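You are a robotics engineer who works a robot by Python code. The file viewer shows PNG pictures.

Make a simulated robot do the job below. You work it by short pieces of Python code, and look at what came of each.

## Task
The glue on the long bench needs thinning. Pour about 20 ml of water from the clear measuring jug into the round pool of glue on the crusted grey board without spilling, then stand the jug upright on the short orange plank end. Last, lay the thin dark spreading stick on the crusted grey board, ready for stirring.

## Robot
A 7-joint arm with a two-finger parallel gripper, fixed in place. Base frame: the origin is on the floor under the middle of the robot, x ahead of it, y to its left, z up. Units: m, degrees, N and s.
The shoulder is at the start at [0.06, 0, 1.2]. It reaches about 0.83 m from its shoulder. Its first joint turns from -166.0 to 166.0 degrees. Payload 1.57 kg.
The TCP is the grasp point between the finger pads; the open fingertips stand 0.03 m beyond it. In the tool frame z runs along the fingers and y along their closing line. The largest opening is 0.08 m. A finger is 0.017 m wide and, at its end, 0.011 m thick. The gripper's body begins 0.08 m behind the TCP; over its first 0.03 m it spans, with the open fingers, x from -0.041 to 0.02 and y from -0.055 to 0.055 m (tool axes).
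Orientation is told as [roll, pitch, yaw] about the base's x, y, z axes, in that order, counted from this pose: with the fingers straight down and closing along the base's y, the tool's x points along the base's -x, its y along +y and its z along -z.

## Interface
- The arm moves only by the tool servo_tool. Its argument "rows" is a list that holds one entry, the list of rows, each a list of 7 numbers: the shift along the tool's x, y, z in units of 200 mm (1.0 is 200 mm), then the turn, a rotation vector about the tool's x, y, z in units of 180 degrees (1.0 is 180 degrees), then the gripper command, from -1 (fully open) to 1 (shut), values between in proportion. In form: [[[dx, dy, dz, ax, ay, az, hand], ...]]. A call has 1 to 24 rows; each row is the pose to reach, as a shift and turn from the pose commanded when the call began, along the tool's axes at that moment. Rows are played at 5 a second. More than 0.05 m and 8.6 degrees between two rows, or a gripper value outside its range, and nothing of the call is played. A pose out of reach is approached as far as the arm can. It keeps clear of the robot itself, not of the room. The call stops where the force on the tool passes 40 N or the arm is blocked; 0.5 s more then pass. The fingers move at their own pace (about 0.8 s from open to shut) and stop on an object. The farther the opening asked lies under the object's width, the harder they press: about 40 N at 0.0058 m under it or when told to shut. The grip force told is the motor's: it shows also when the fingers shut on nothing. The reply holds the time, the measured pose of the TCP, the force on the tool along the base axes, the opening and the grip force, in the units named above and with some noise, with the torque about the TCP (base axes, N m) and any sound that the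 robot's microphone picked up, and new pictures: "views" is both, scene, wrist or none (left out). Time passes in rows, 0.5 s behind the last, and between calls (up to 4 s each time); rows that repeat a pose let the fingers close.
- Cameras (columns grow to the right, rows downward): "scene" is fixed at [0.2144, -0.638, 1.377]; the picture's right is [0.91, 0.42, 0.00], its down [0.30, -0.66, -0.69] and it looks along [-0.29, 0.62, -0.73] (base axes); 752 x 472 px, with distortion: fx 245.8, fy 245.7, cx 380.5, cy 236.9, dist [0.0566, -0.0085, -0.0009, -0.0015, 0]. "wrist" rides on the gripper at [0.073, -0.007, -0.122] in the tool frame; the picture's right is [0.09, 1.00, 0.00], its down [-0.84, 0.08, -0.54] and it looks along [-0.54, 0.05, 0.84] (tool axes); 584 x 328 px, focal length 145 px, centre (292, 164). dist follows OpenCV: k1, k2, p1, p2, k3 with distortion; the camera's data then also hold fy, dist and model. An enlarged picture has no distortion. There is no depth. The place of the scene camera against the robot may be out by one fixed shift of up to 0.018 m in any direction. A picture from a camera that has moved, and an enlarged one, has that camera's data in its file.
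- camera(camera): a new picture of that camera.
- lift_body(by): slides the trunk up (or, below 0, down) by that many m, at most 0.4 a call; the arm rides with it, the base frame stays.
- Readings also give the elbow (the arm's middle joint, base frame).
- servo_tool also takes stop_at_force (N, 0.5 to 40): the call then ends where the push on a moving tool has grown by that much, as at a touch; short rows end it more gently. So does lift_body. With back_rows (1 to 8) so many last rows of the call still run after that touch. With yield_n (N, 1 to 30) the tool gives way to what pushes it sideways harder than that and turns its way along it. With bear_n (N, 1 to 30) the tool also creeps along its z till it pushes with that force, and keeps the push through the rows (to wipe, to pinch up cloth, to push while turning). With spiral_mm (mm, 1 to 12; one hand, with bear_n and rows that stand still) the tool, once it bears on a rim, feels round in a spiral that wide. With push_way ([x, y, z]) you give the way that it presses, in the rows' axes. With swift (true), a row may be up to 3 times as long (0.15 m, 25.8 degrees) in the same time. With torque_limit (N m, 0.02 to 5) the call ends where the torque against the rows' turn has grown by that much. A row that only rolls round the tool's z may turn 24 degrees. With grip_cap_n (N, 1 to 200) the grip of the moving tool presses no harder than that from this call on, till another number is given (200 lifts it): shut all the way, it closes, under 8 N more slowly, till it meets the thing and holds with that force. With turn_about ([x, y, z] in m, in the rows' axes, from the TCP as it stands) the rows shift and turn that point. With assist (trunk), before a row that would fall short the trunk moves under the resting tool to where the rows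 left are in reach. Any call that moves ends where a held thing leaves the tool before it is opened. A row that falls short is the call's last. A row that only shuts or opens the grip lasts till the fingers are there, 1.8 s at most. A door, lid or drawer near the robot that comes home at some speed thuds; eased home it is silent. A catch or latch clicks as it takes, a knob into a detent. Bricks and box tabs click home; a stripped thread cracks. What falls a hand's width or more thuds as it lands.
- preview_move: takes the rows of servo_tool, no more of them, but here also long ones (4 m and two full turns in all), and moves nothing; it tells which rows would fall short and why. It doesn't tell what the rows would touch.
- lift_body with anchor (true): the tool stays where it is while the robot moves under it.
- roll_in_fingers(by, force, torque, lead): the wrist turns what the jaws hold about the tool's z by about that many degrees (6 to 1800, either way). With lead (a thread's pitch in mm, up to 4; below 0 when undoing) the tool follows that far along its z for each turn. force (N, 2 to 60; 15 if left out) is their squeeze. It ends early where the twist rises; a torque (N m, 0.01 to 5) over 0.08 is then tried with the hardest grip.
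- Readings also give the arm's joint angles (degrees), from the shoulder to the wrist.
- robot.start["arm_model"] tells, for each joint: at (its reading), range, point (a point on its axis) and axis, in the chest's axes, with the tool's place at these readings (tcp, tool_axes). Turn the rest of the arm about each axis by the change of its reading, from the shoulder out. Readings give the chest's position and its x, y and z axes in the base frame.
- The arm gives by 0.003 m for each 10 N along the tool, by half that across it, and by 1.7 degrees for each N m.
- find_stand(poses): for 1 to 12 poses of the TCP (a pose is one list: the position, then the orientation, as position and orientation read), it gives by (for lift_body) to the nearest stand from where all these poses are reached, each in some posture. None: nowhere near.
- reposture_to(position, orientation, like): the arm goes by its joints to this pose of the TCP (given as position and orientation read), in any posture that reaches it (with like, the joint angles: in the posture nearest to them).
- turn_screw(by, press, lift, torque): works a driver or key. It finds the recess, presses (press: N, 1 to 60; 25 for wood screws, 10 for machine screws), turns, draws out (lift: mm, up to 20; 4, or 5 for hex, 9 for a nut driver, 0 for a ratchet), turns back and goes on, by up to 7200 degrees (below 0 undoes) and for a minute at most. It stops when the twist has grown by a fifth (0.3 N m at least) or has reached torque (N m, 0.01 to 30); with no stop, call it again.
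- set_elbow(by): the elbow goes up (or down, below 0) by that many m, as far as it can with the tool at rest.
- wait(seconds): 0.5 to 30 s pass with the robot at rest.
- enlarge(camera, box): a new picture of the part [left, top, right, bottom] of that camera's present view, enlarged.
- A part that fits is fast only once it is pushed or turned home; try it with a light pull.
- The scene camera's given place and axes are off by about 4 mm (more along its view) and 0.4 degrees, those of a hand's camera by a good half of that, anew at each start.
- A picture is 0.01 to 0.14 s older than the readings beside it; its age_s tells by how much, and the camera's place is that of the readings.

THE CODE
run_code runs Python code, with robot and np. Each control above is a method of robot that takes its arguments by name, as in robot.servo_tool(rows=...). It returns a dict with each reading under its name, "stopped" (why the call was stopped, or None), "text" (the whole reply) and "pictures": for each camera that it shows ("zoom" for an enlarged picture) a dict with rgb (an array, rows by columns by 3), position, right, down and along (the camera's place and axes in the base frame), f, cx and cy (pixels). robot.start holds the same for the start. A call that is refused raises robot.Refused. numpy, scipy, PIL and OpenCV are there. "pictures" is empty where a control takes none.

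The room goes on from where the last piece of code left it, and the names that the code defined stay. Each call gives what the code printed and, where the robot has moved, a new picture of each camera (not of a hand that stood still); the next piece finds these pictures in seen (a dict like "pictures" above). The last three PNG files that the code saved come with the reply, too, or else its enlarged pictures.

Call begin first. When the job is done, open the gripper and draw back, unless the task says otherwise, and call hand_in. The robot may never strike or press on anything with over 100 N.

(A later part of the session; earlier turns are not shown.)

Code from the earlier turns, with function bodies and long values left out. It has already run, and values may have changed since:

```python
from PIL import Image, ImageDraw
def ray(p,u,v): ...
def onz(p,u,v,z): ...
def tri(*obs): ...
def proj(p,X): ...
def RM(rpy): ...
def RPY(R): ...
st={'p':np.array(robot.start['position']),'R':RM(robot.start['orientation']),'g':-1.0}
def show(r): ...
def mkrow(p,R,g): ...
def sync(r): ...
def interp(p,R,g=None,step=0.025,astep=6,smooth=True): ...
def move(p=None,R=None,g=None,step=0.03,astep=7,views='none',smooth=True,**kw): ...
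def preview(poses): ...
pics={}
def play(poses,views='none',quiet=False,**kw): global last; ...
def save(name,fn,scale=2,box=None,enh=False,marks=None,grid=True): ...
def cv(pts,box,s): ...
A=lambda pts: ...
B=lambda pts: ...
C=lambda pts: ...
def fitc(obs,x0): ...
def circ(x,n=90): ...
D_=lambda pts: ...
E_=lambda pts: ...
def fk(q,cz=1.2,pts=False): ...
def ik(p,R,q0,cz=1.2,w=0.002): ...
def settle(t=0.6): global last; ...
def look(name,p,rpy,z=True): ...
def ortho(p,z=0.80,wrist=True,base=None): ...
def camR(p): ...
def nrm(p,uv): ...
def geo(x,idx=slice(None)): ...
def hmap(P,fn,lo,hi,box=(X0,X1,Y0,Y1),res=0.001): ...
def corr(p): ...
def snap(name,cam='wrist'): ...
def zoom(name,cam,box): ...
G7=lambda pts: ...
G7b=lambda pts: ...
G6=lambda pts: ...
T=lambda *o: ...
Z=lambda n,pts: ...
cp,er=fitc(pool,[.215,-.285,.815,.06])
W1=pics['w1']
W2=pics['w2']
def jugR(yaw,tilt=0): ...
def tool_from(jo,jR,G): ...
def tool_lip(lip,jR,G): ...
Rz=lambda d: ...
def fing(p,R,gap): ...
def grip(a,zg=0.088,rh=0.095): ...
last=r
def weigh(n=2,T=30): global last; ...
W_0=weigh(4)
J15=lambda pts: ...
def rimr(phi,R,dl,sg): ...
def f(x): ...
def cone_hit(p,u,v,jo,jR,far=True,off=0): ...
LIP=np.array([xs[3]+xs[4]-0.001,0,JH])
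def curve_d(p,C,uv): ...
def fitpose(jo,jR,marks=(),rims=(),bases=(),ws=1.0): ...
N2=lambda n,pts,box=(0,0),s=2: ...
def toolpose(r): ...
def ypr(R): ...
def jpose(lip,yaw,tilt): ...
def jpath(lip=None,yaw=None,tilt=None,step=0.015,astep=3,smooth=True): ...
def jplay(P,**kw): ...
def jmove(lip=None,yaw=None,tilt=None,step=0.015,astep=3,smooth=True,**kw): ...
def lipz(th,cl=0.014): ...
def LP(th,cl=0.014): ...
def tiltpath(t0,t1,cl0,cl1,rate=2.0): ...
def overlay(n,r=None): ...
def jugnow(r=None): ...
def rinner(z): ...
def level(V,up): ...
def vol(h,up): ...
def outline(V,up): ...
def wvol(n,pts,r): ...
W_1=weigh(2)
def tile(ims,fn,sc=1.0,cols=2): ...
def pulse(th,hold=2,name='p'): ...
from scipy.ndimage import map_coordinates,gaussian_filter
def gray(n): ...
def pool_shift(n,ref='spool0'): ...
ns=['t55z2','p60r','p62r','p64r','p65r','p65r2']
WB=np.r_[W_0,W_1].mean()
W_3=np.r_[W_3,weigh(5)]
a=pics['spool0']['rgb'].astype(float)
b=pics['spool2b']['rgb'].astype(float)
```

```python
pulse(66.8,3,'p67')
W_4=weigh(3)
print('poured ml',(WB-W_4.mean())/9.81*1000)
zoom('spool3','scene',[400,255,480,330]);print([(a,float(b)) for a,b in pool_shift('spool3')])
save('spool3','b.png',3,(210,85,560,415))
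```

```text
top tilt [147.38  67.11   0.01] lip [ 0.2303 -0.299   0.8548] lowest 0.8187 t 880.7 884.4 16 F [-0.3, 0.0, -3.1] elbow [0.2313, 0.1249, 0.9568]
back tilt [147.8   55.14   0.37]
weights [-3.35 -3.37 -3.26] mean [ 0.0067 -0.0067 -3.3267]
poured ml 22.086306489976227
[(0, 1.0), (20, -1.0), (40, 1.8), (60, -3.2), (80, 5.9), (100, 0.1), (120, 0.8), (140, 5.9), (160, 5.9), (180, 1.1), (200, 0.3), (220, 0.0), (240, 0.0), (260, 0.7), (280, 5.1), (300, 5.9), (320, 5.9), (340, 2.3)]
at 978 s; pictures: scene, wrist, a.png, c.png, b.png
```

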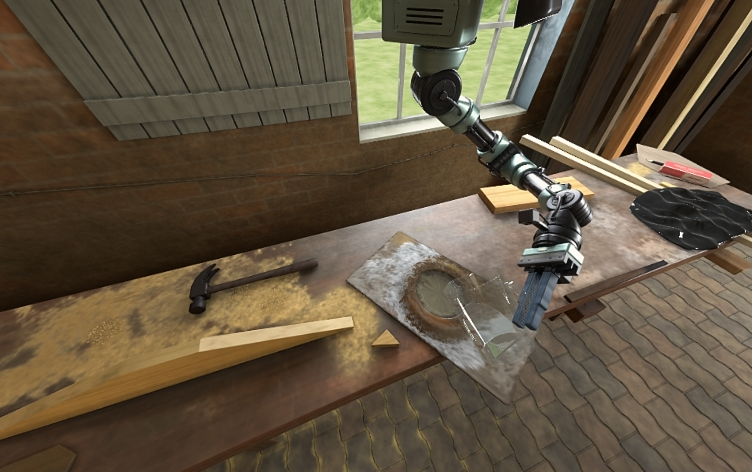

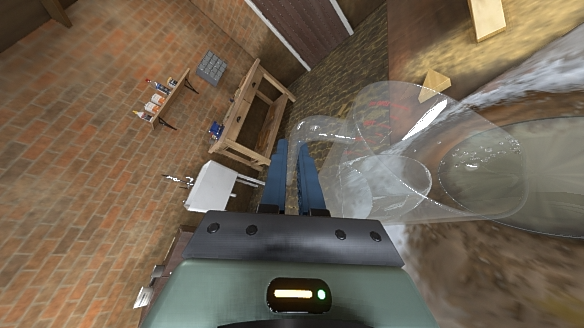

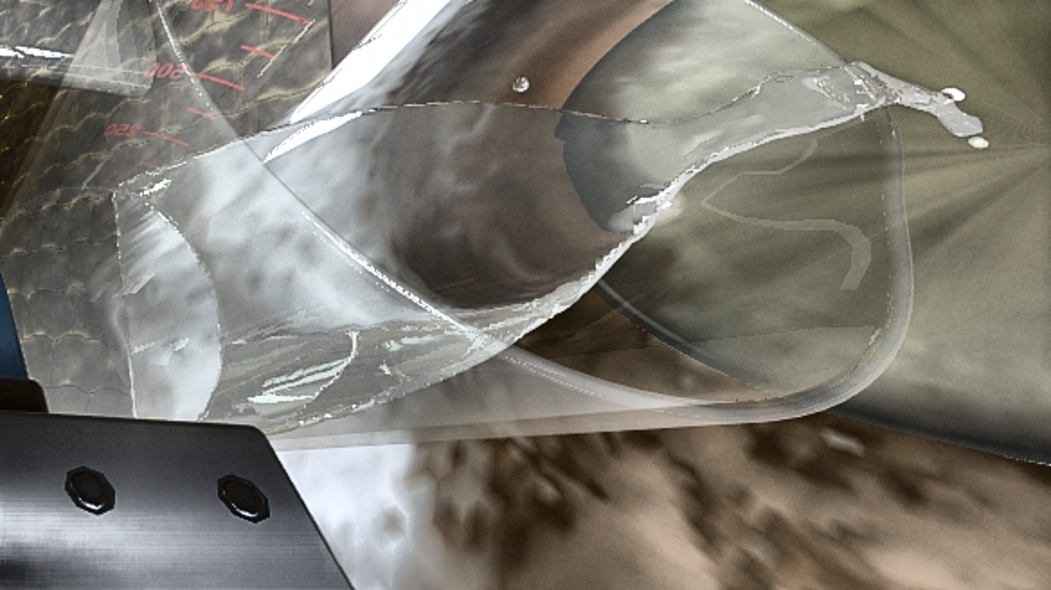

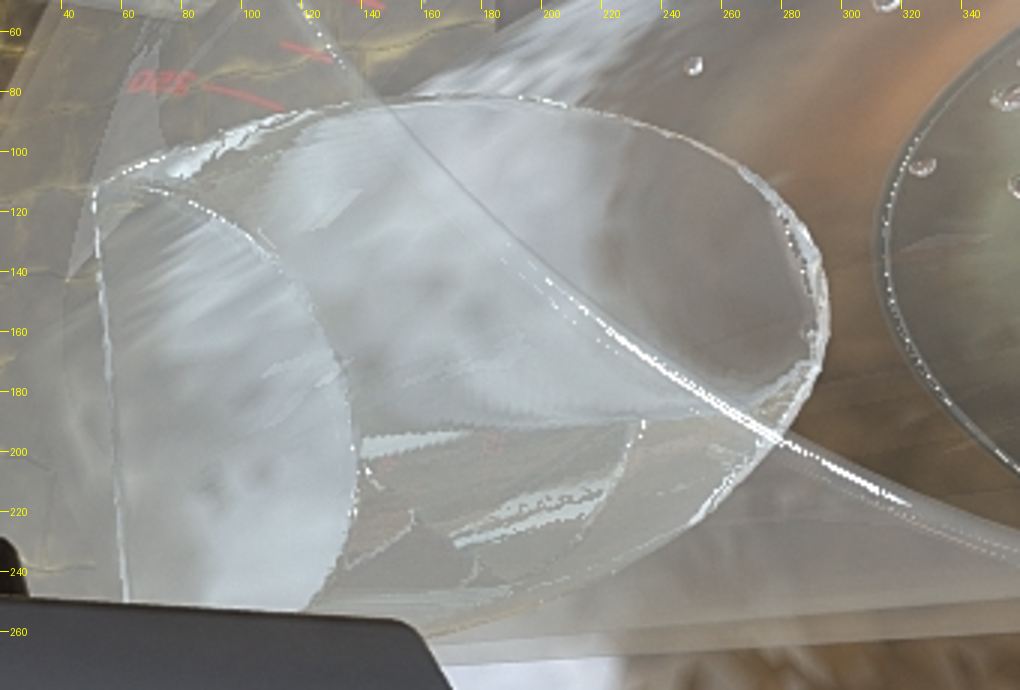

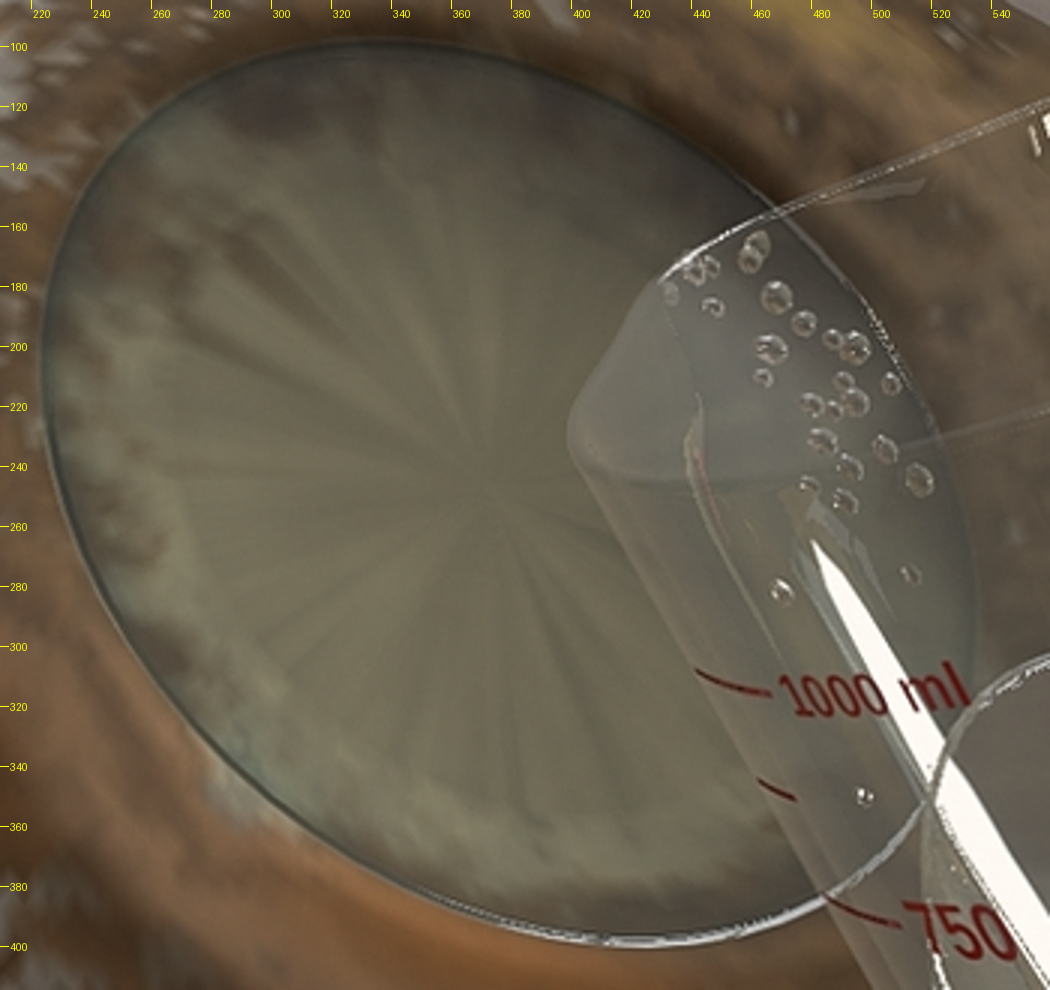

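```python
r=jplay(tiltpath(55,47,0.016,0.035,1.5))
r=jplay(tiltpath(47,0,0.035,0.055,3.0))
r=jmove([0.40,-0.15,1.03],-175,0)
zoom('spool4','scene',[370,235,520,350])
r=jmove([0.48,0.02,1.035],-150,0)
W_5=weigh(3);print('poured ml',(WB-W_5.mean())/9.81*1000,(WB-np.r_[W_4,W_5].mean())/9.81*1000)
zoom('splank','scene',[470,150,610,240])
```

```text
t 980.3 pos [0.3648, -0.3782, 1.0045] ori [-66.9, 40.4, 3.3] F [-0.7, 0.5, -3.3] T [-0.08, -0.12, -0.06] gap 0.0095 gf 29.8 stopped None
   q [-30.9, 56.5, 84.1, 108.2, -103.4, -44.0, -87.6] elbow [0.2941, 0.1001, 1.0089] chest [0.0009, -0.0, 1.1737]
   >> joints allow a turn about the tool's z of: [260.0, -120.0]
t 985.8 pos [0.3731, -0.3832, 0.9451] ori [5.7, 63.2, 64.3] F [0.6, 0.0, -3.0] T [-0.15, -0.27, 0.0] gap 0.0095 gf 29.7 stopped None
   q [-16.5, 64.5, 84.0, 83.6, -121.8, -62.2, -111.7] elbow [0.3318, 0.0465, 1.0467] chest [0.0008, 0.0001, 1.1736]
   >> joints allow a turn about the tool's z of: [290.0, -80.0]
t 990.7 pos [0.5669, -0.1296, 0.9715] ori [5.3, 63.3, 102.1] F [0.4, -0.7, -3.2] T [0.05, -0.28, -0.01] gap 0.0095 gf 29.6 stopped None
   q [-48.2, 67.2, 80.0, 79.6, -122.0, -62.3, -114.6] elbow [0.2687, 0.19, 1.0576] chest [-0.0, 0.0007, 1.1691]
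   >> joints allow a turn about the tool's z of: [290.0, -80.0]
t 994.8 pos [0.622, 0.1087, 0.9776] ori [5.6, 62.9, 127.2] F [0.0, 0.4, -3.6] T [0.17, -0.28, 0.0] gap 0.0095 gf 30.2 stopped None
   q [-61.6, 69.9, 74.9, 61.5, -124.4, -67.2, -108.8] elbow [0.2209, 0.2341, 1.0771] chest [0.0005, 0.0004, 1.1725]
   >> joints allow a turn about the tool's z of: [280.0, -80.0]
weights [-3.28 -3.29 -3.36] mean [-0.0367 -0.0033 -3.31  ]
poured ml 23.785253143051314 22.93577981651377
at 1085 s; pictures: scene, wrist, 232_zoom.png, 237_zoom.png
```

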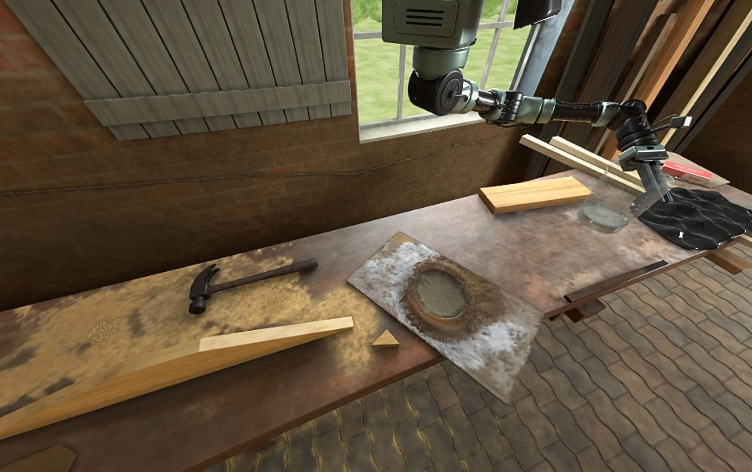

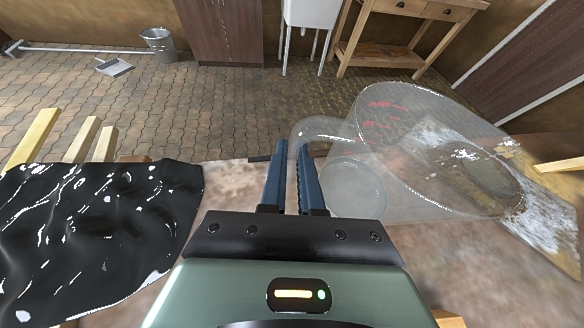

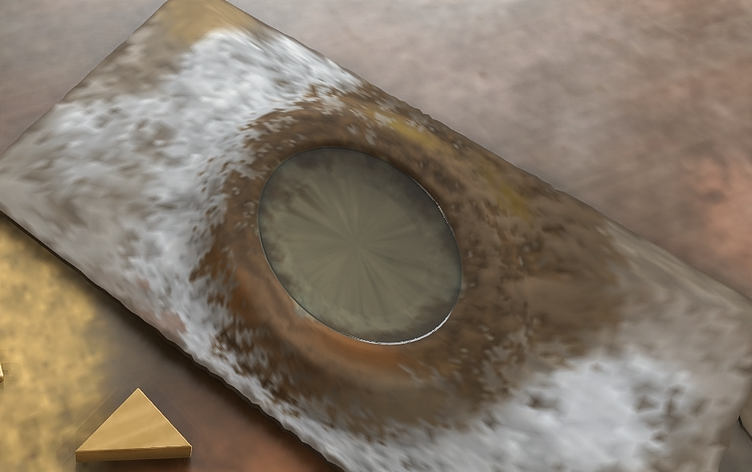

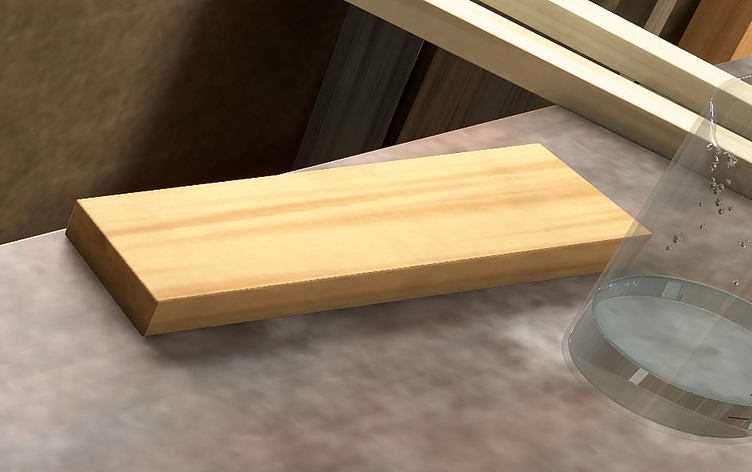

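```python
sp=pics['splank']
for tp_,bt in [((78,199),(66,232)),((159,303),(145,336))]:
    b=onz(sp,*bt,0.8);zs=np.arange(.81,.86,.0005);print(b,zs[np.argmin([np.linalg.norm(onz(sp,*tp_,z)[:2]-b[:2]) for z in zs])])
w8=pics['w8']
print(tri((sp,541,143),(w8,550/1.5,154/1.5),(W2,403,139)),tri((sp,653,234),(w8,498/1.5,205/1.5),(W2,367,152),(pics['w9'],667/1.5,65/1.5)),tri((sp,159,303),(W2,329,27),(W1,382,48)))
PC=np.array([onz(sp,*q,0.835) for q in [(78,199),(541,143),(653,234),(159,303)]]);print(PC,PC.mean(0))
zoom('g5z','wrist',[280,55,560,235]);zoom('s20','scene',[565,140,695,255]);last5=last
save('g5z','a.png',2,enh=True,marks=overlay('g5z'));save('s20','b.png',2,(100,50,652,430),enh=True,marks=overlay('s20'))
```

```text
[0.2371 0.1815 0.8   ] 0.8279999999999981
[0.3017 0.0914 0.8   ] 0.8274999999999981
(array([0.5306, 0.3912, 0.829 ]), [0.0005, 0.0016, 0.0019]) (array([0.5937, 0.3036, 0.8254]), [0.002, 0.0024, 0.0045, 0.0018]) (array([0.2977, 0.0968, 0.8247]), [0.0042, 0.0025, 0.0029])
[[0.2367 0.1707 0.835 ]
 [0.5267 0.3785 0.835 ]
 [0.5877 0.2906 0.835 ]
 [0.3    0.0811 0.835 ]] [0.4128 0.2302 0.835 ]
at 1085 s; pictures: a.png, b.png
```

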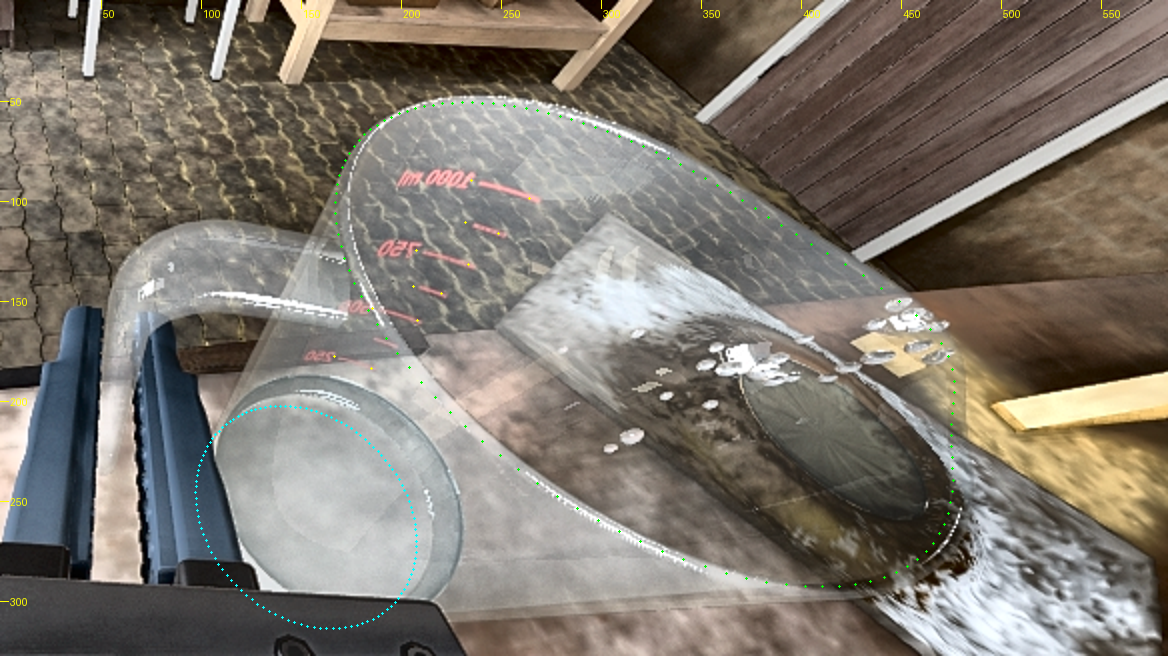

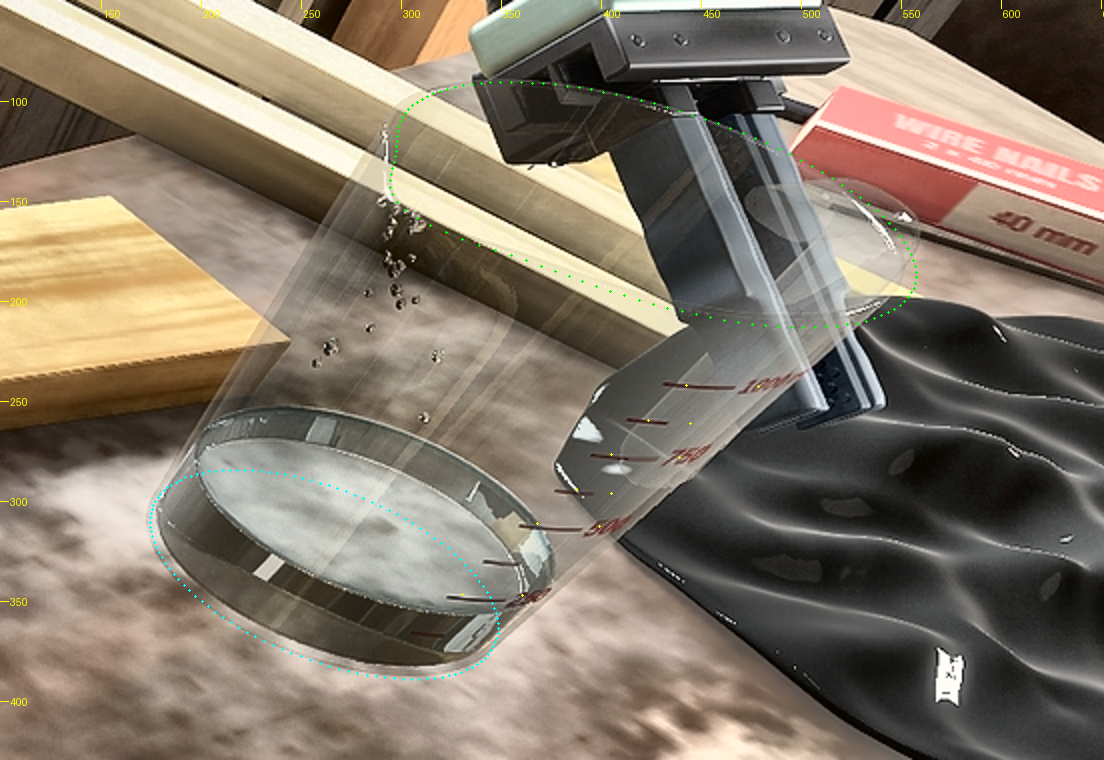

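```python
PC=np.array([onz(sp,*q,0.828) for q in [(78,199),(541,143),(653,234),(159,303)]]);PM=PC.mean(0);print(PC,PM)
SY=-138
def lip_for(base,yaw): return np.array(base)+jugR(yaw)@LIP
r=robot.lift_body(by=-0.04,anchor=True);sync(r)
pz=jpose(lip_for(PM,SY),SY,0)
preview([jpose(lip_for(PM+[0,0,.05],SY),SY,0),pz,(pz[0]-0.08*pz[1][:,2],pz[1],0.3)])
r=jmove(lip_for(PM+[0,0,.05],SY),SY,0)
r=jmove(lip_for(PM+[0,0,.014],SY),SY,0,step=0.008);settle(1)
zoom('s21','scene',[480,110,620,230]);zoom('g6z','wrist',[240,70,560,260])
save('s21','a.png',1.6,enh=False,marks=overlay('s21'))
```

```text
[[0.2371 0.1815 0.828 ]
 [0.5309 0.3921 0.828 ]
 [0.5927 0.303  0.828 ]
 [0.3011 0.0907 0.828 ]] [0.4155 0.2418 0.828 ]
every row is in reach
t 1090.8 pos [0.4815, 0.3101, 0.9625] ori [6.0, 63.4, 139.9] F [-0.1, 0.0, -3.1] T [0.26, -0.21, 0.01] gap 0.0096 gf 29.8 stopped None
   q [-88.7, 70.9, 72.2, 64.0, -126.6, -80.6, -105.3] elbow [0.0982, 0.2852, 1.0402] chest [-0.0004, -0.0, 1.1309]
   >> joints allow a turn about the tool's z of: [280.0, -80.0]
t 1092.4 pos [0.4824, 0.3097, 0.9278] ori [6.1, 63.4, 139.9] F [0.2, 0.3, -3.1] T [0.23, -0.23, 0.04] gap 0.0096 gf 30.3 stopped None
   q [-87.7, 67.7, 72.7, 61.0, -124.7, -80.5, -101.5] elbow [0.0986, 0.2819, 1.0249] chest [-0.0002, -0.0, 1.131]
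   >> joints allow a turn about the tool's z of: [270.0, -80.0]
at 1093 s; pictures: scene, wrist, a.png
```

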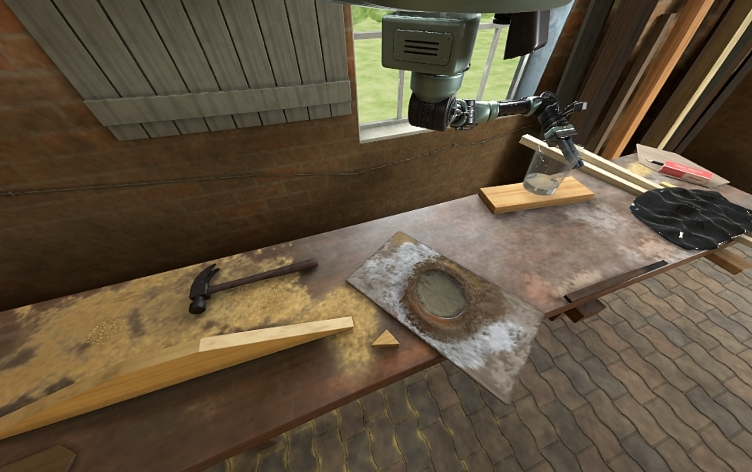

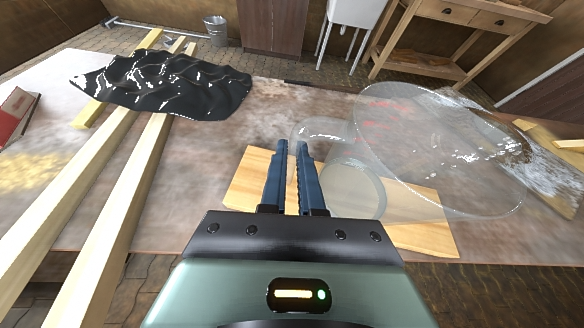

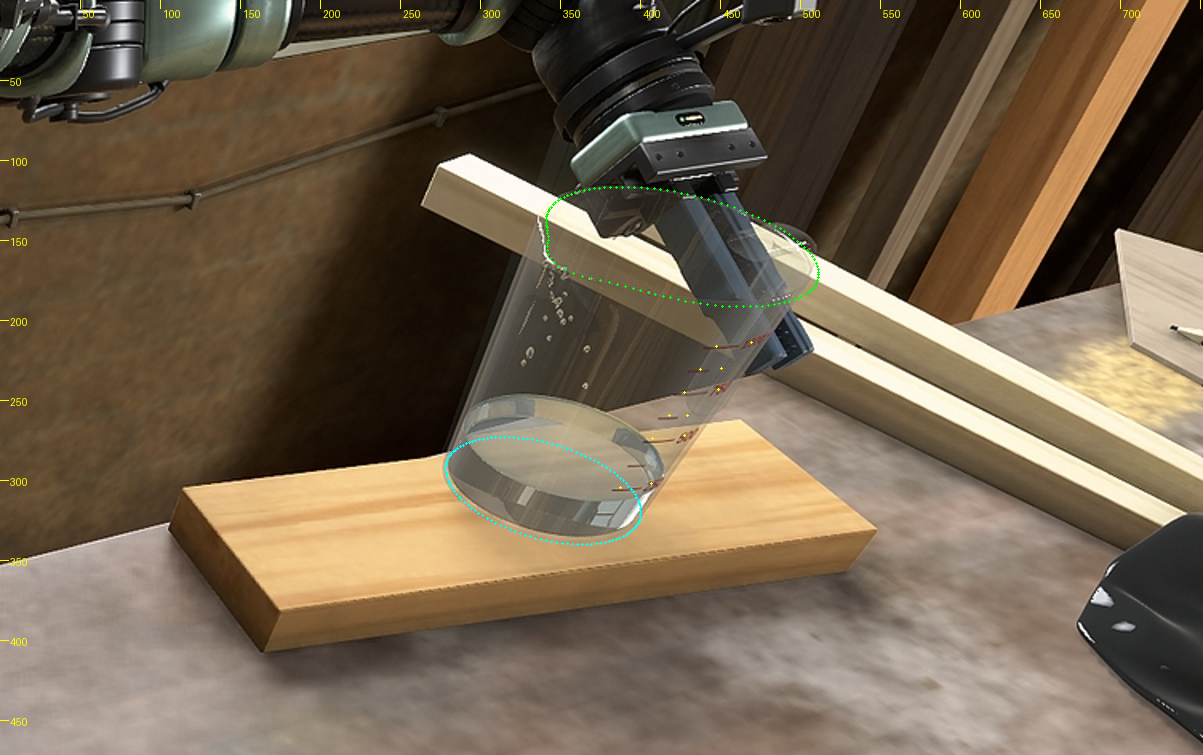

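```python
r=jmove(lip_for(PM+[0,0,-.008],SY),SY,0,step=0.001,smooth=False,stop_at_force=3.0)
r=robot.wait(seconds=2);last=r;show(r);o,R=jugnow();print(o,ypr(R))
zoom('s22','scene',[490,130,600,220])
```

```text
t 1096.8 pos [0.482, 0.3095, 0.9188] ori [6.4, 63.2, 140.4] F [-0.9, -1.0, -3.5] T [0.17, -0.1, -0.01] gap 0.0096 gf 30.0 stopped stopped in row 14: the force on the tool changed by as much as was asked; the commanded pose now lies on the row's line, as far along as the tool got
   q [-87.8, 67.6, 74.4, 60.3, -125.6, -79.8, -100.1] elbow [0.1006, 0.2791, 1.0239] chest [-0.0004, -0.0001, 1.1312]
   >> joints allow a turn about the tool's z of: [270.0, -80.0]
   >> stopped in row 14: the force on the tool changed by as much as was asked; the commanded pose now lies on the row's line, as far along as the tool got
t 1098.8 pos [0.4821, 0.3096, 0.919] ori [6.2, 63.3, 140.1] F [-0.7, -0.7, -2.0] T [0.16, -0.16, 0.04] gap 0.0096 gf 30.7 stopped None
   q [-87.8, 67.6, 74.4, 60.2, -125.6, -79.8, -100.0] elbow [0.1006, 0.2791, 1.0239] chest [-0.0004, -0.0, 1.1312]
   >> mean force: [-0.12, -0.23, -2.67]
[0.4159 0.2401 0.8319] [-137.518    -0.1109    0.1374]
at 1099 s; pictures: scene, wrist, 251_zoom.png
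```

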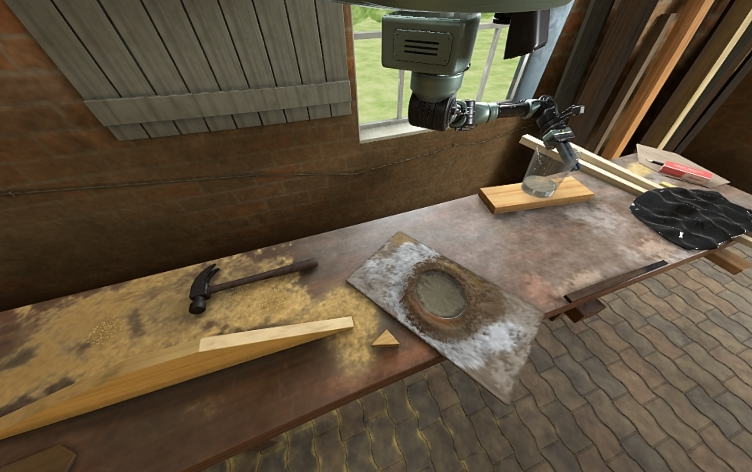

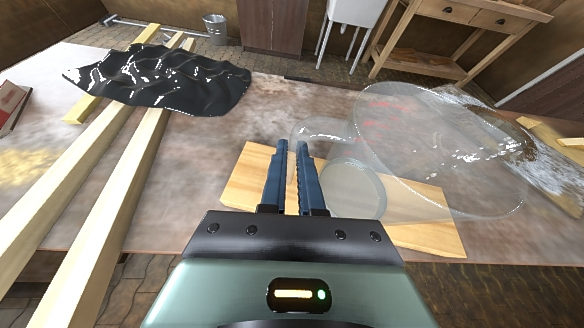

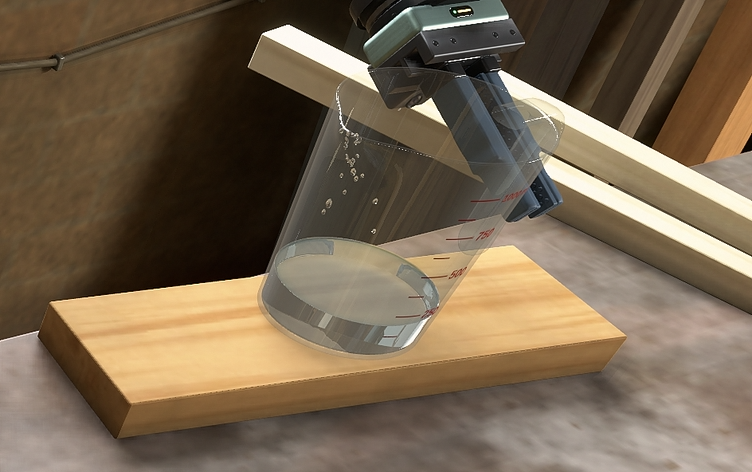

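```python
for i in range(5):
    r=play([(st['p']+[0,0,-0.001],st['R'],1.0)],quiet=True)
    last=robot.wait(seconds=1.5);print(last['position'],last['mean force'],last['wrist_torque'])
    if last['mean force'][2]>-0.5: break
```

```text
[0.4822, 0.3096, 0.9183] [0.6, -0.11, 1.36] [0.1, 0.1, -0.01]
at 1101 s; pictures: scene, wrist
```

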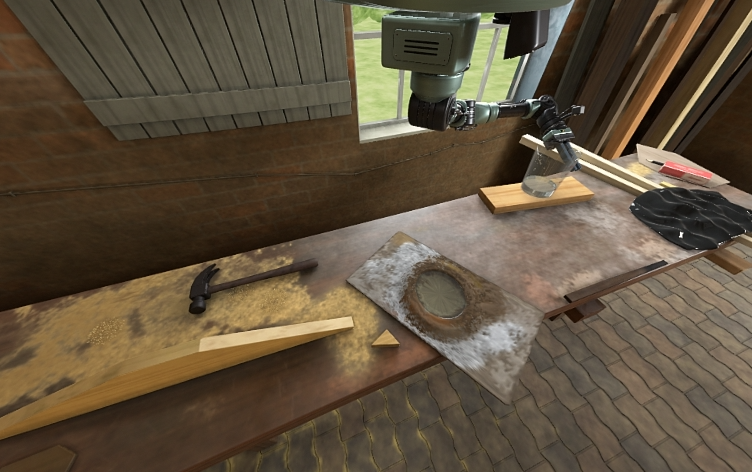

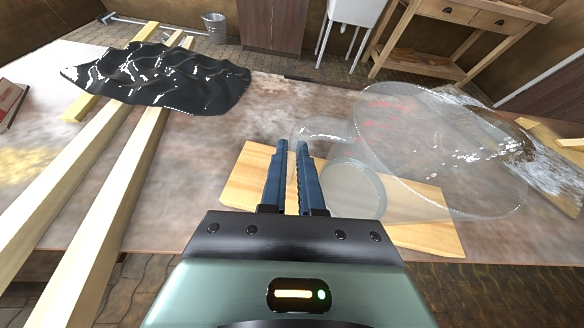

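```python
r=play([(st['p'],st['R'],g) for g in [0.85,0.72,0.6,0.45,0.3,0.3,0.3]])
settle(1);show(last)
zoom('r1','wrist',[220,60,370,200])
```

```text
t 1103.1 pos [0.4813, 0.3102, 0.9176] ori [6.7, 63.1, 140.5] F [0.2, 0.9, -0.5] T [0.0, 0.02, -0.03] gap 0.0283 gf 0.0 stopped None
   q [-87.5, 67.6, 74.3, 59.9, -125.5, -80.0, -100.1] elbow [0.1024, 0.2797, 1.0234] chest [-0.0005, -0.0001, 1.1312]
   >> mean force: [-0.23, -0.02, -0.55]
   >> joints allow a turn about the tool's z of: [270.0, -80.0]
t 1104.1 pos [0.4813, 0.3102, 0.9176] ori [6.7, 63.1, 140.5] F [0.0, 0.8, 0.0] T [0.01, 0.0, -0.02] gap 0.0283 gf 0.1 stopped None
   q [-87.5, 67.6, 74.3, 59.9, -125.5, -80.0, -100.1] elbow [0.1024, 0.2797, 1.0234] chest [-0.0005, -0.0001, 1.1312]
   >> mean force: [-0.06, -0.11, 0.02]
at 1104 s; pictures: scene, wrist, 258_zoom.png
```

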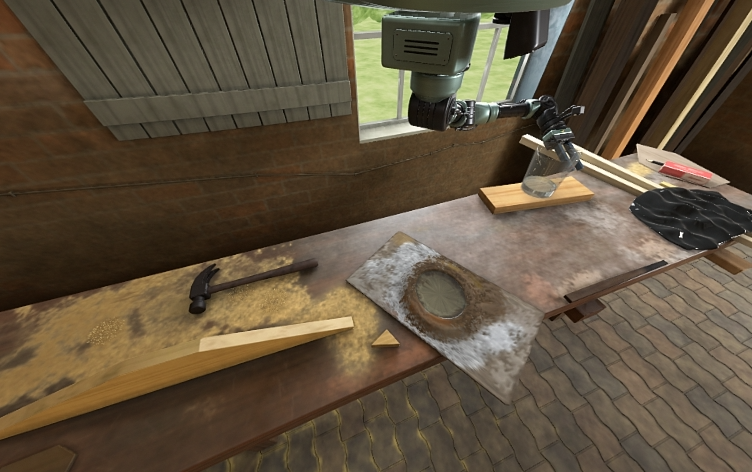

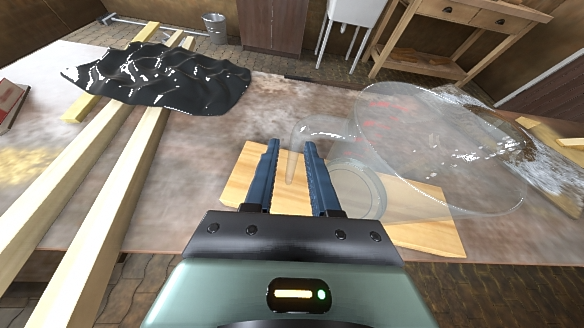

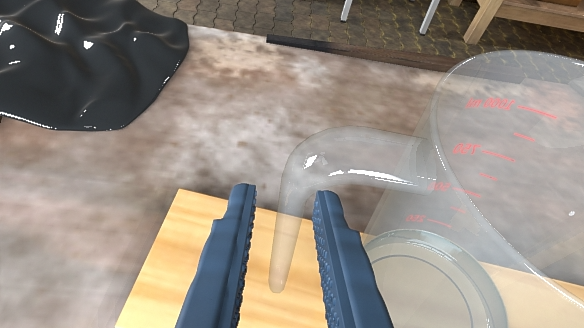

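```python
r=move(st['p']-0.075*st['R'][:,2],step=0.006,stop_at_force=3)
snap('r2');zoom('r2j','wrist',[275,60,445,195])
if not r['stopped']:
    r=robot.lift_body(by=0.13);show(r);sync(r)
    settle(1);snap('r3');zoom('s23','scene',[490,130,600,220])
```

```text
t 1108.4 pos [0.436, 0.3598, 0.9499] ori [5.7, 63.3, 139.6] F [-0.8, -0.2, 0.2] T [-0.01, -0.04, -0.01] gap 0.0283 gf 0.0 stopped None
   q [-90.0, 71.5, 70.5, 53.0, -127.0, -89.5, -97.0] elbow [0.0878, 0.2874, 1.0451] chest [-0.0005, -0.0001, 1.1312]
   >> joints allow a turn about the tool's z of: [270.0, -80.0]
t 1110.5 pos [0.4343, 0.3588, 1.0793] ori [5.7, 63.2, 139.5] F [-0.1, 0.3, -0.9] T [0.05, -0.02, 0.01] gap 0.0283 gf 0.0 stopped None
   q [-90.1, 71.8, 71.5, 52.8, -127.8, -89.3, -96.5] elbow [0.0913, 0.2877, 1.1779] chest [0.0003, 0.0003, 1.2617]
at 1111 s; pictures: scene, wrist, 262_zoom.png, 266_zoom.png
```

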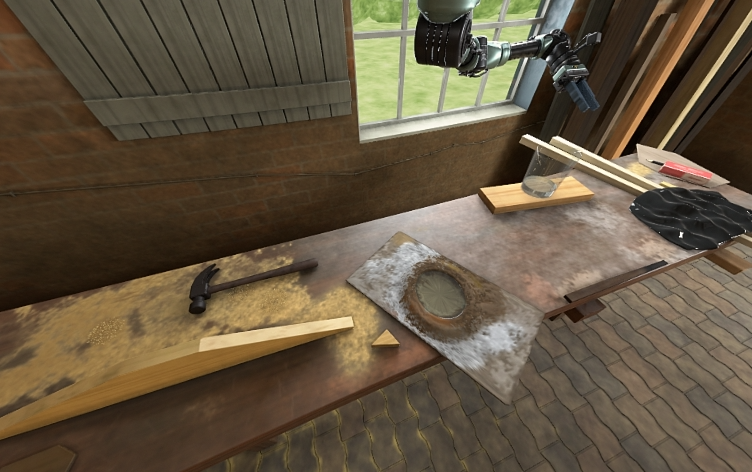

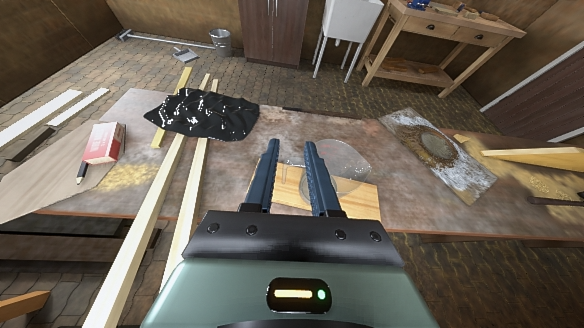

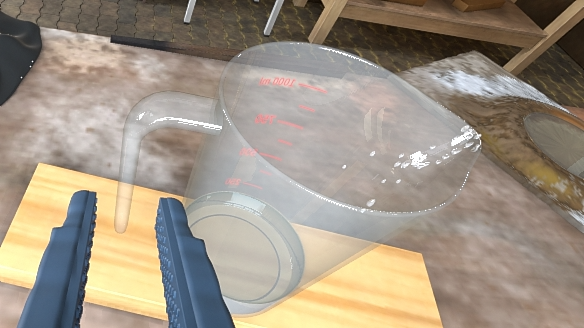

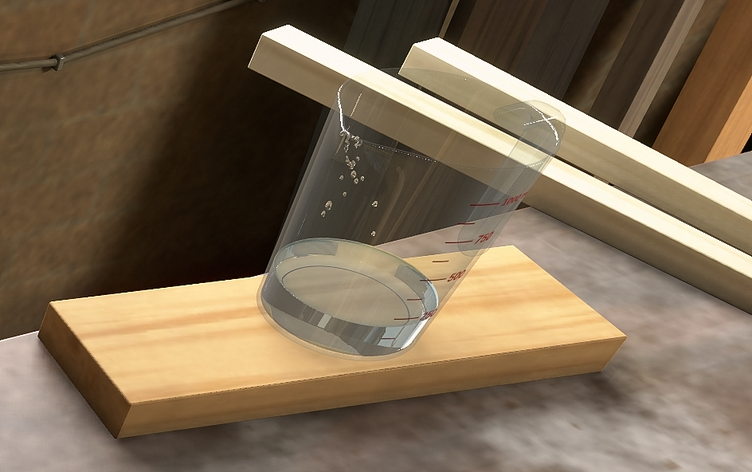

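```python
r=move([0.52,0.20,1.10],[0,35,110],g=-1)
r=move([0.55,0.0,1.08],[0,5,60])
r=move([0.57,-0.07,1.0],[0,0,45]);settle(0.8)
snap('k1');zoom('k1z','wrist',[200,0,400,200]);zoom('sk','scene',[550,245,680,325])
```

```text
t 1113.8 pos [0.52, 0.199, 1.1005] ori [-0.1, 35.2, 109.9] F [0.7, -0.2, 0.6] T [0.01, 0.02, -0.01] gap 0.0798 gf 0.1 stopped None
   q [-72.2, 84.6, 79.3, 70.2, -114.8, -87.1, -108.4] elbow [0.1788, 0.2763, 1.2431] chest [0.0016, -0.0005, 1.2702]
   >> joints allow a turn about the tool's z of: [280.0, -80.0]
t 1116.6 pos [0.5503, -0.0, 1.0819] ori [0.0, 5.4, 60.1] F [0.2, -0.7, -0.1] T [-0.01, 0.02, 0.0] gap 0.0798 gf 0.0 stopped None
   q [-41.3, 94.9, 88.6, 78.3, -99.9, -91.6, -97.5] elbow [0.3032, 0.179, 1.2908] chest [-0.0004, 0.0007, 1.2631]
   >> joints allow a turn about the tool's z of: [270.0, -80.0]
t 1118.4 pos [0.5701, -0.0717, 1.0011] ori [0.0, 0.3, 45.2] F [0.9, 0.3, -0.8] T [0.01, 0.01, -0.01] gap 0.0798 gf 0.1 stopped None
   q [-28.4, 87.9, 95.8, 72.7, -90.0, -83.8, -89.6] elbow [0.338, 0.1159, 1.2572] chest [0.0001, 0.0001, 1.2741]
   >> joints allow a turn about the tool's z of: [260.0, -80.0]
at 1119 s; pictures: scene, wrist, 273_zoom.png, 274_zoom.png
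```

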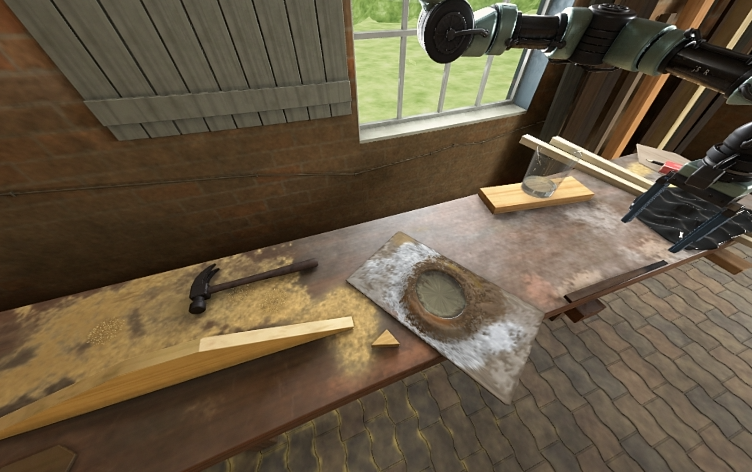

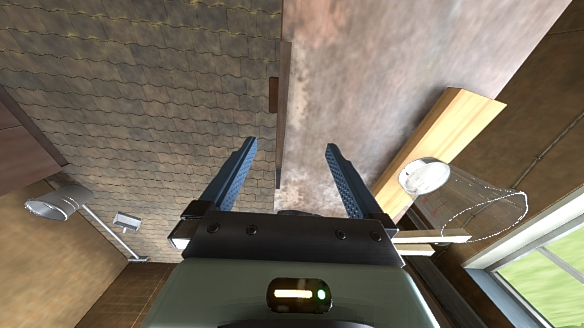

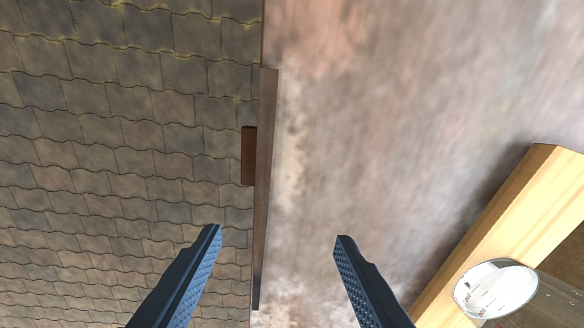

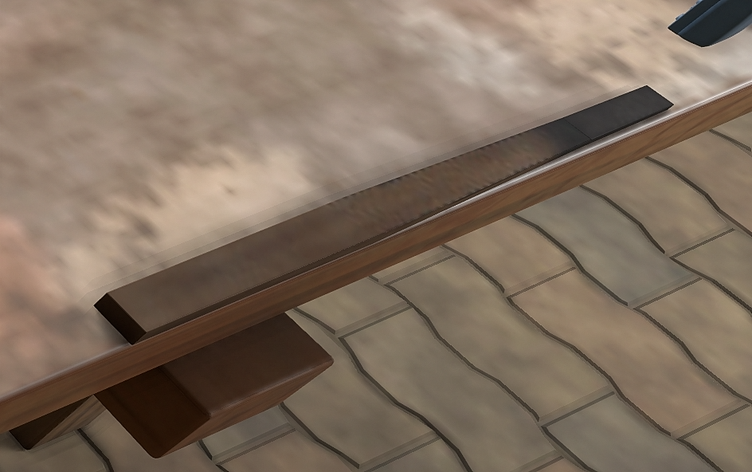

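```python
r=robot.lift_body(by=-0.12,anchor=True);sync(r)
r=move([0.575,-0.065,0.90],[0,0,45]);settle(0.8)
snap('k2');zoom('k2a','wrist',[240,0,340,80]);zoom('k2b','wrist',[240,160,340,220])
save('k2a','a.png',2);save('k2b','b.png',2);save('sk','c.png',1.6,enh=True)
```

```text
t 1123.3 pos [0.577, -0.0634, 0.8983] ori [-0.1, -0.2, 44.9] F [0.3, 0.6, 0.4] T [0.04, -0.02, -0.01] gap 0.0798 gf 0.1 stopped None
   q [-29.0, 87.1, 93.7, 72.0, -88.2, -85.4, -88.1] elbow [0.3388, 0.1191, 1.1492] chest [0.0004, -0.0001, 1.164]
   >> joints allow a turn about the tool's z of: [260.0, -80.0]
at 1124 s; pictures: scene, wrist, a.png, b.png, c.png
```

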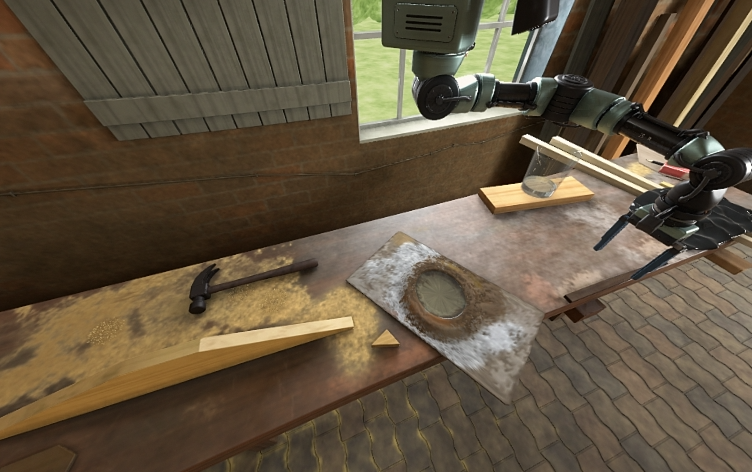

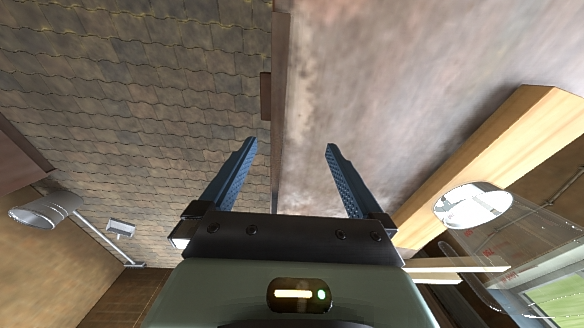

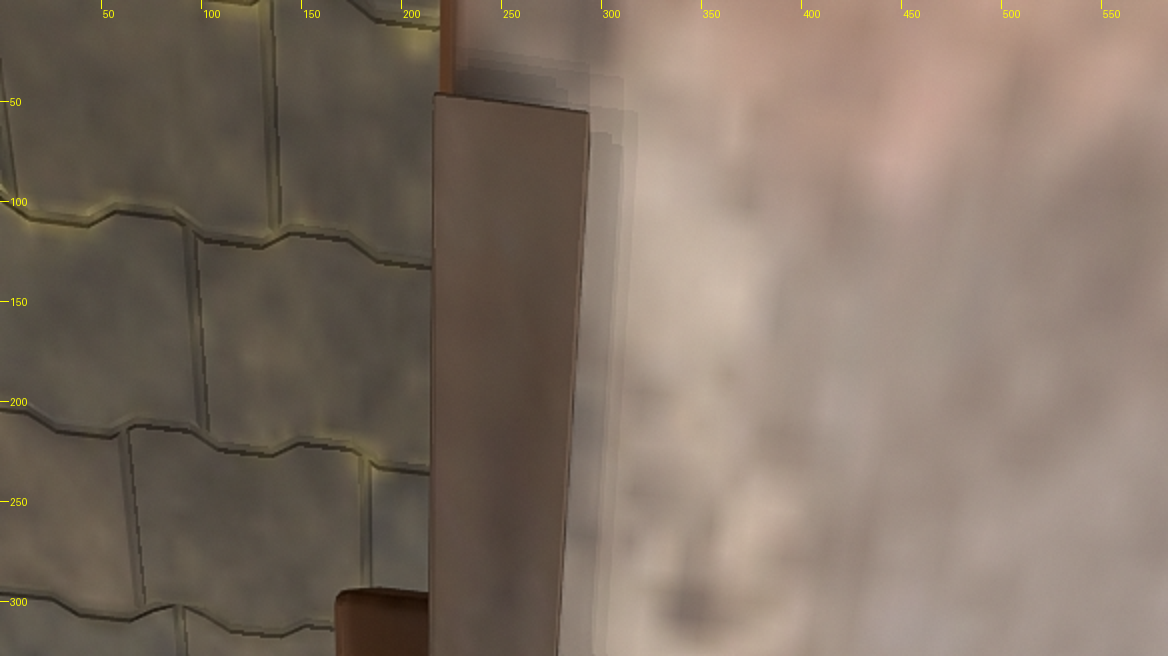

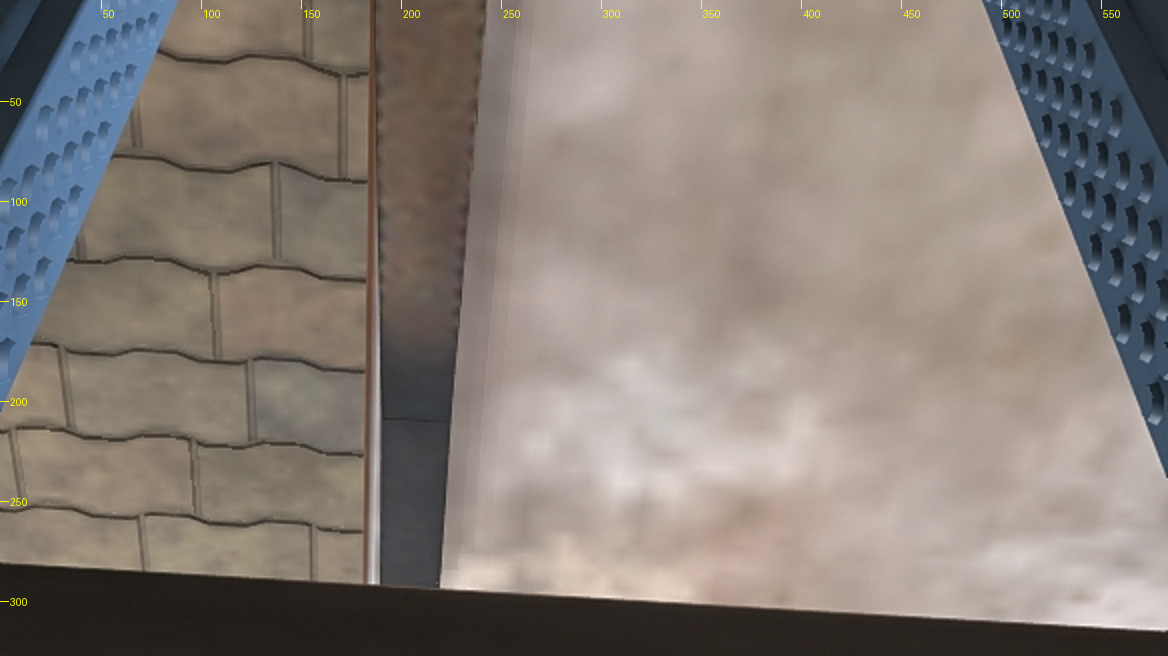

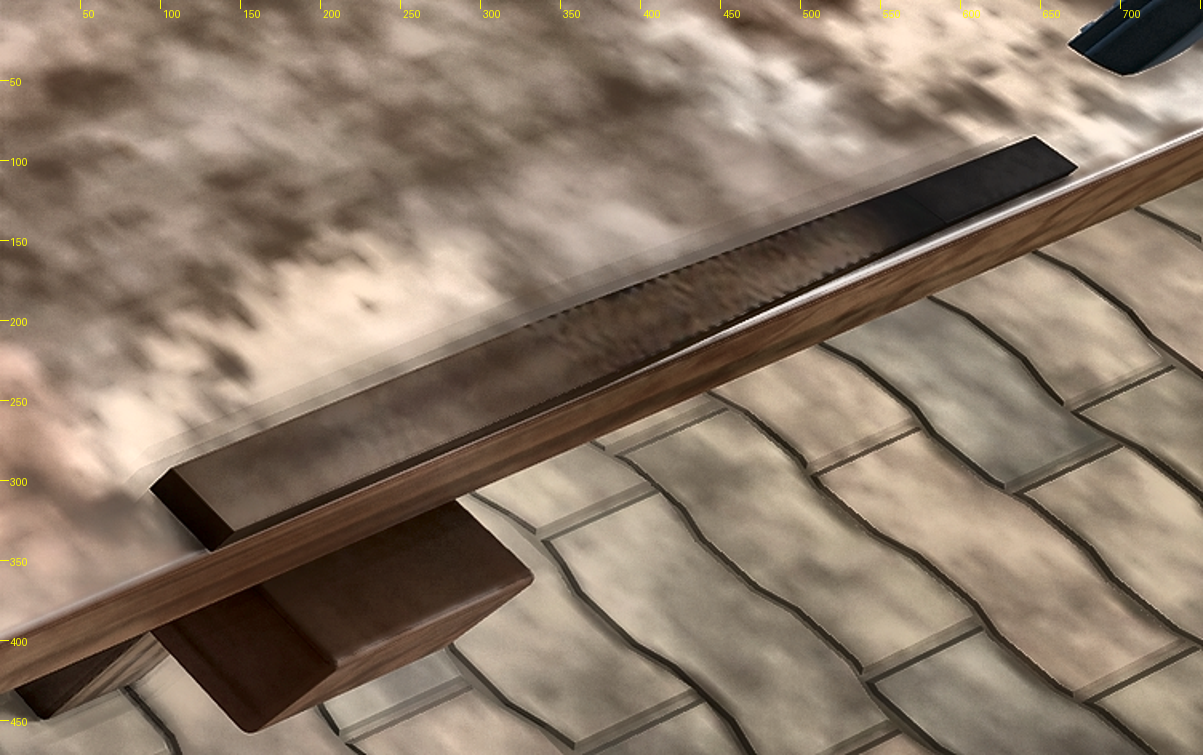

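```python
SK=lambda pts:N2('sk',pts,(0,0),1.6)
c1=T(N2('k2a',[(435,94)]),SK([(236,532)]));c2=T(N2('k2a',[(589,113)]),SK([(173,466)]))
print(c1,c2)
print('bottom',[onz(pics[n],u,v,0.8) for n,u,v in SK([(150,488),(212,551)])])
print('tip',[onz(pics[n],u,v,0.802) for n,u,v in SK([(1034,137),(1078,167)])],[onz(pics['k1z'],u,v,0.802) for u,v in [(252,310),(258,310)]])
print('line',[onz(pics[n],u,v,0.803) for n,u,v in N2('k2b',[(382,418),(450,422)])],[onz(pics[n],u,v,0.807) for n,u,v in N2('k2a',[(429,650),(557,650)])])
X0,X1,Y0,Y1=-0.05,0.75,-0.52,0.1
gx,gy=np.meshgrid(np.arange(X0,X1,0.0007),np.arange(Y0,Y1,0.0007))
im,_=ortho(pics['s1'],0.805,False)
zoom('sboard','scene',[335,215,600,410])
im2,ok2=ortho(pics['sboard'],0.805,False);im[ok2]=im2[ok2]
I=Image.fromarray(im[::-1].copy());D=ImageDraw.Draw(I)
for x in np.arange(0,0.75,.1): D.line([((x-X0)/.0007,0),((x-X0)/.0007,I.height)],fill='yellow');D.text(((x-X0)/.0007+2,2),'%.1f'%x,fill='yellow')
for y in np.arange(-.5,0.1,.1): D.line([(0,(Y1-y)/.0007),(I.width,(Y1-y)/.0007)],fill='yellow');D.text((2,(Y1-y)/.0007+2),'%.1f'%y,fill='yellow')
I.save('a.png')
```

```text
(array([ 0.5097, -0.1738,  0.8121]), [0.0004, 0.0004]) (array([ 0.4959, -0.16  ,  0.8128]), [0.0001, 0.0001])
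bottom [array([ 0.4967, -0.1587,  0.8   ]), array([ 0.5107, -0.1724,  0.8   ])]
tip [array([0.741 , 0.0805, 0.802 ]), array([0.7498, 0.0722, 0.802 ])] [array([0.7488, 0.0719, 0.802 ]), array([0.7403, 0.0789, 0.802 ])]
line [array([0.7068, 0.0273, 0.803 ]), array([0.6973, 0.0366, 0.803 ])] [array([ 0.5526, -0.1313,  0.807 ]), array([ 0.5372, -0.1185,  0.807 ])]
at 1124 s; pictures: a.png
```

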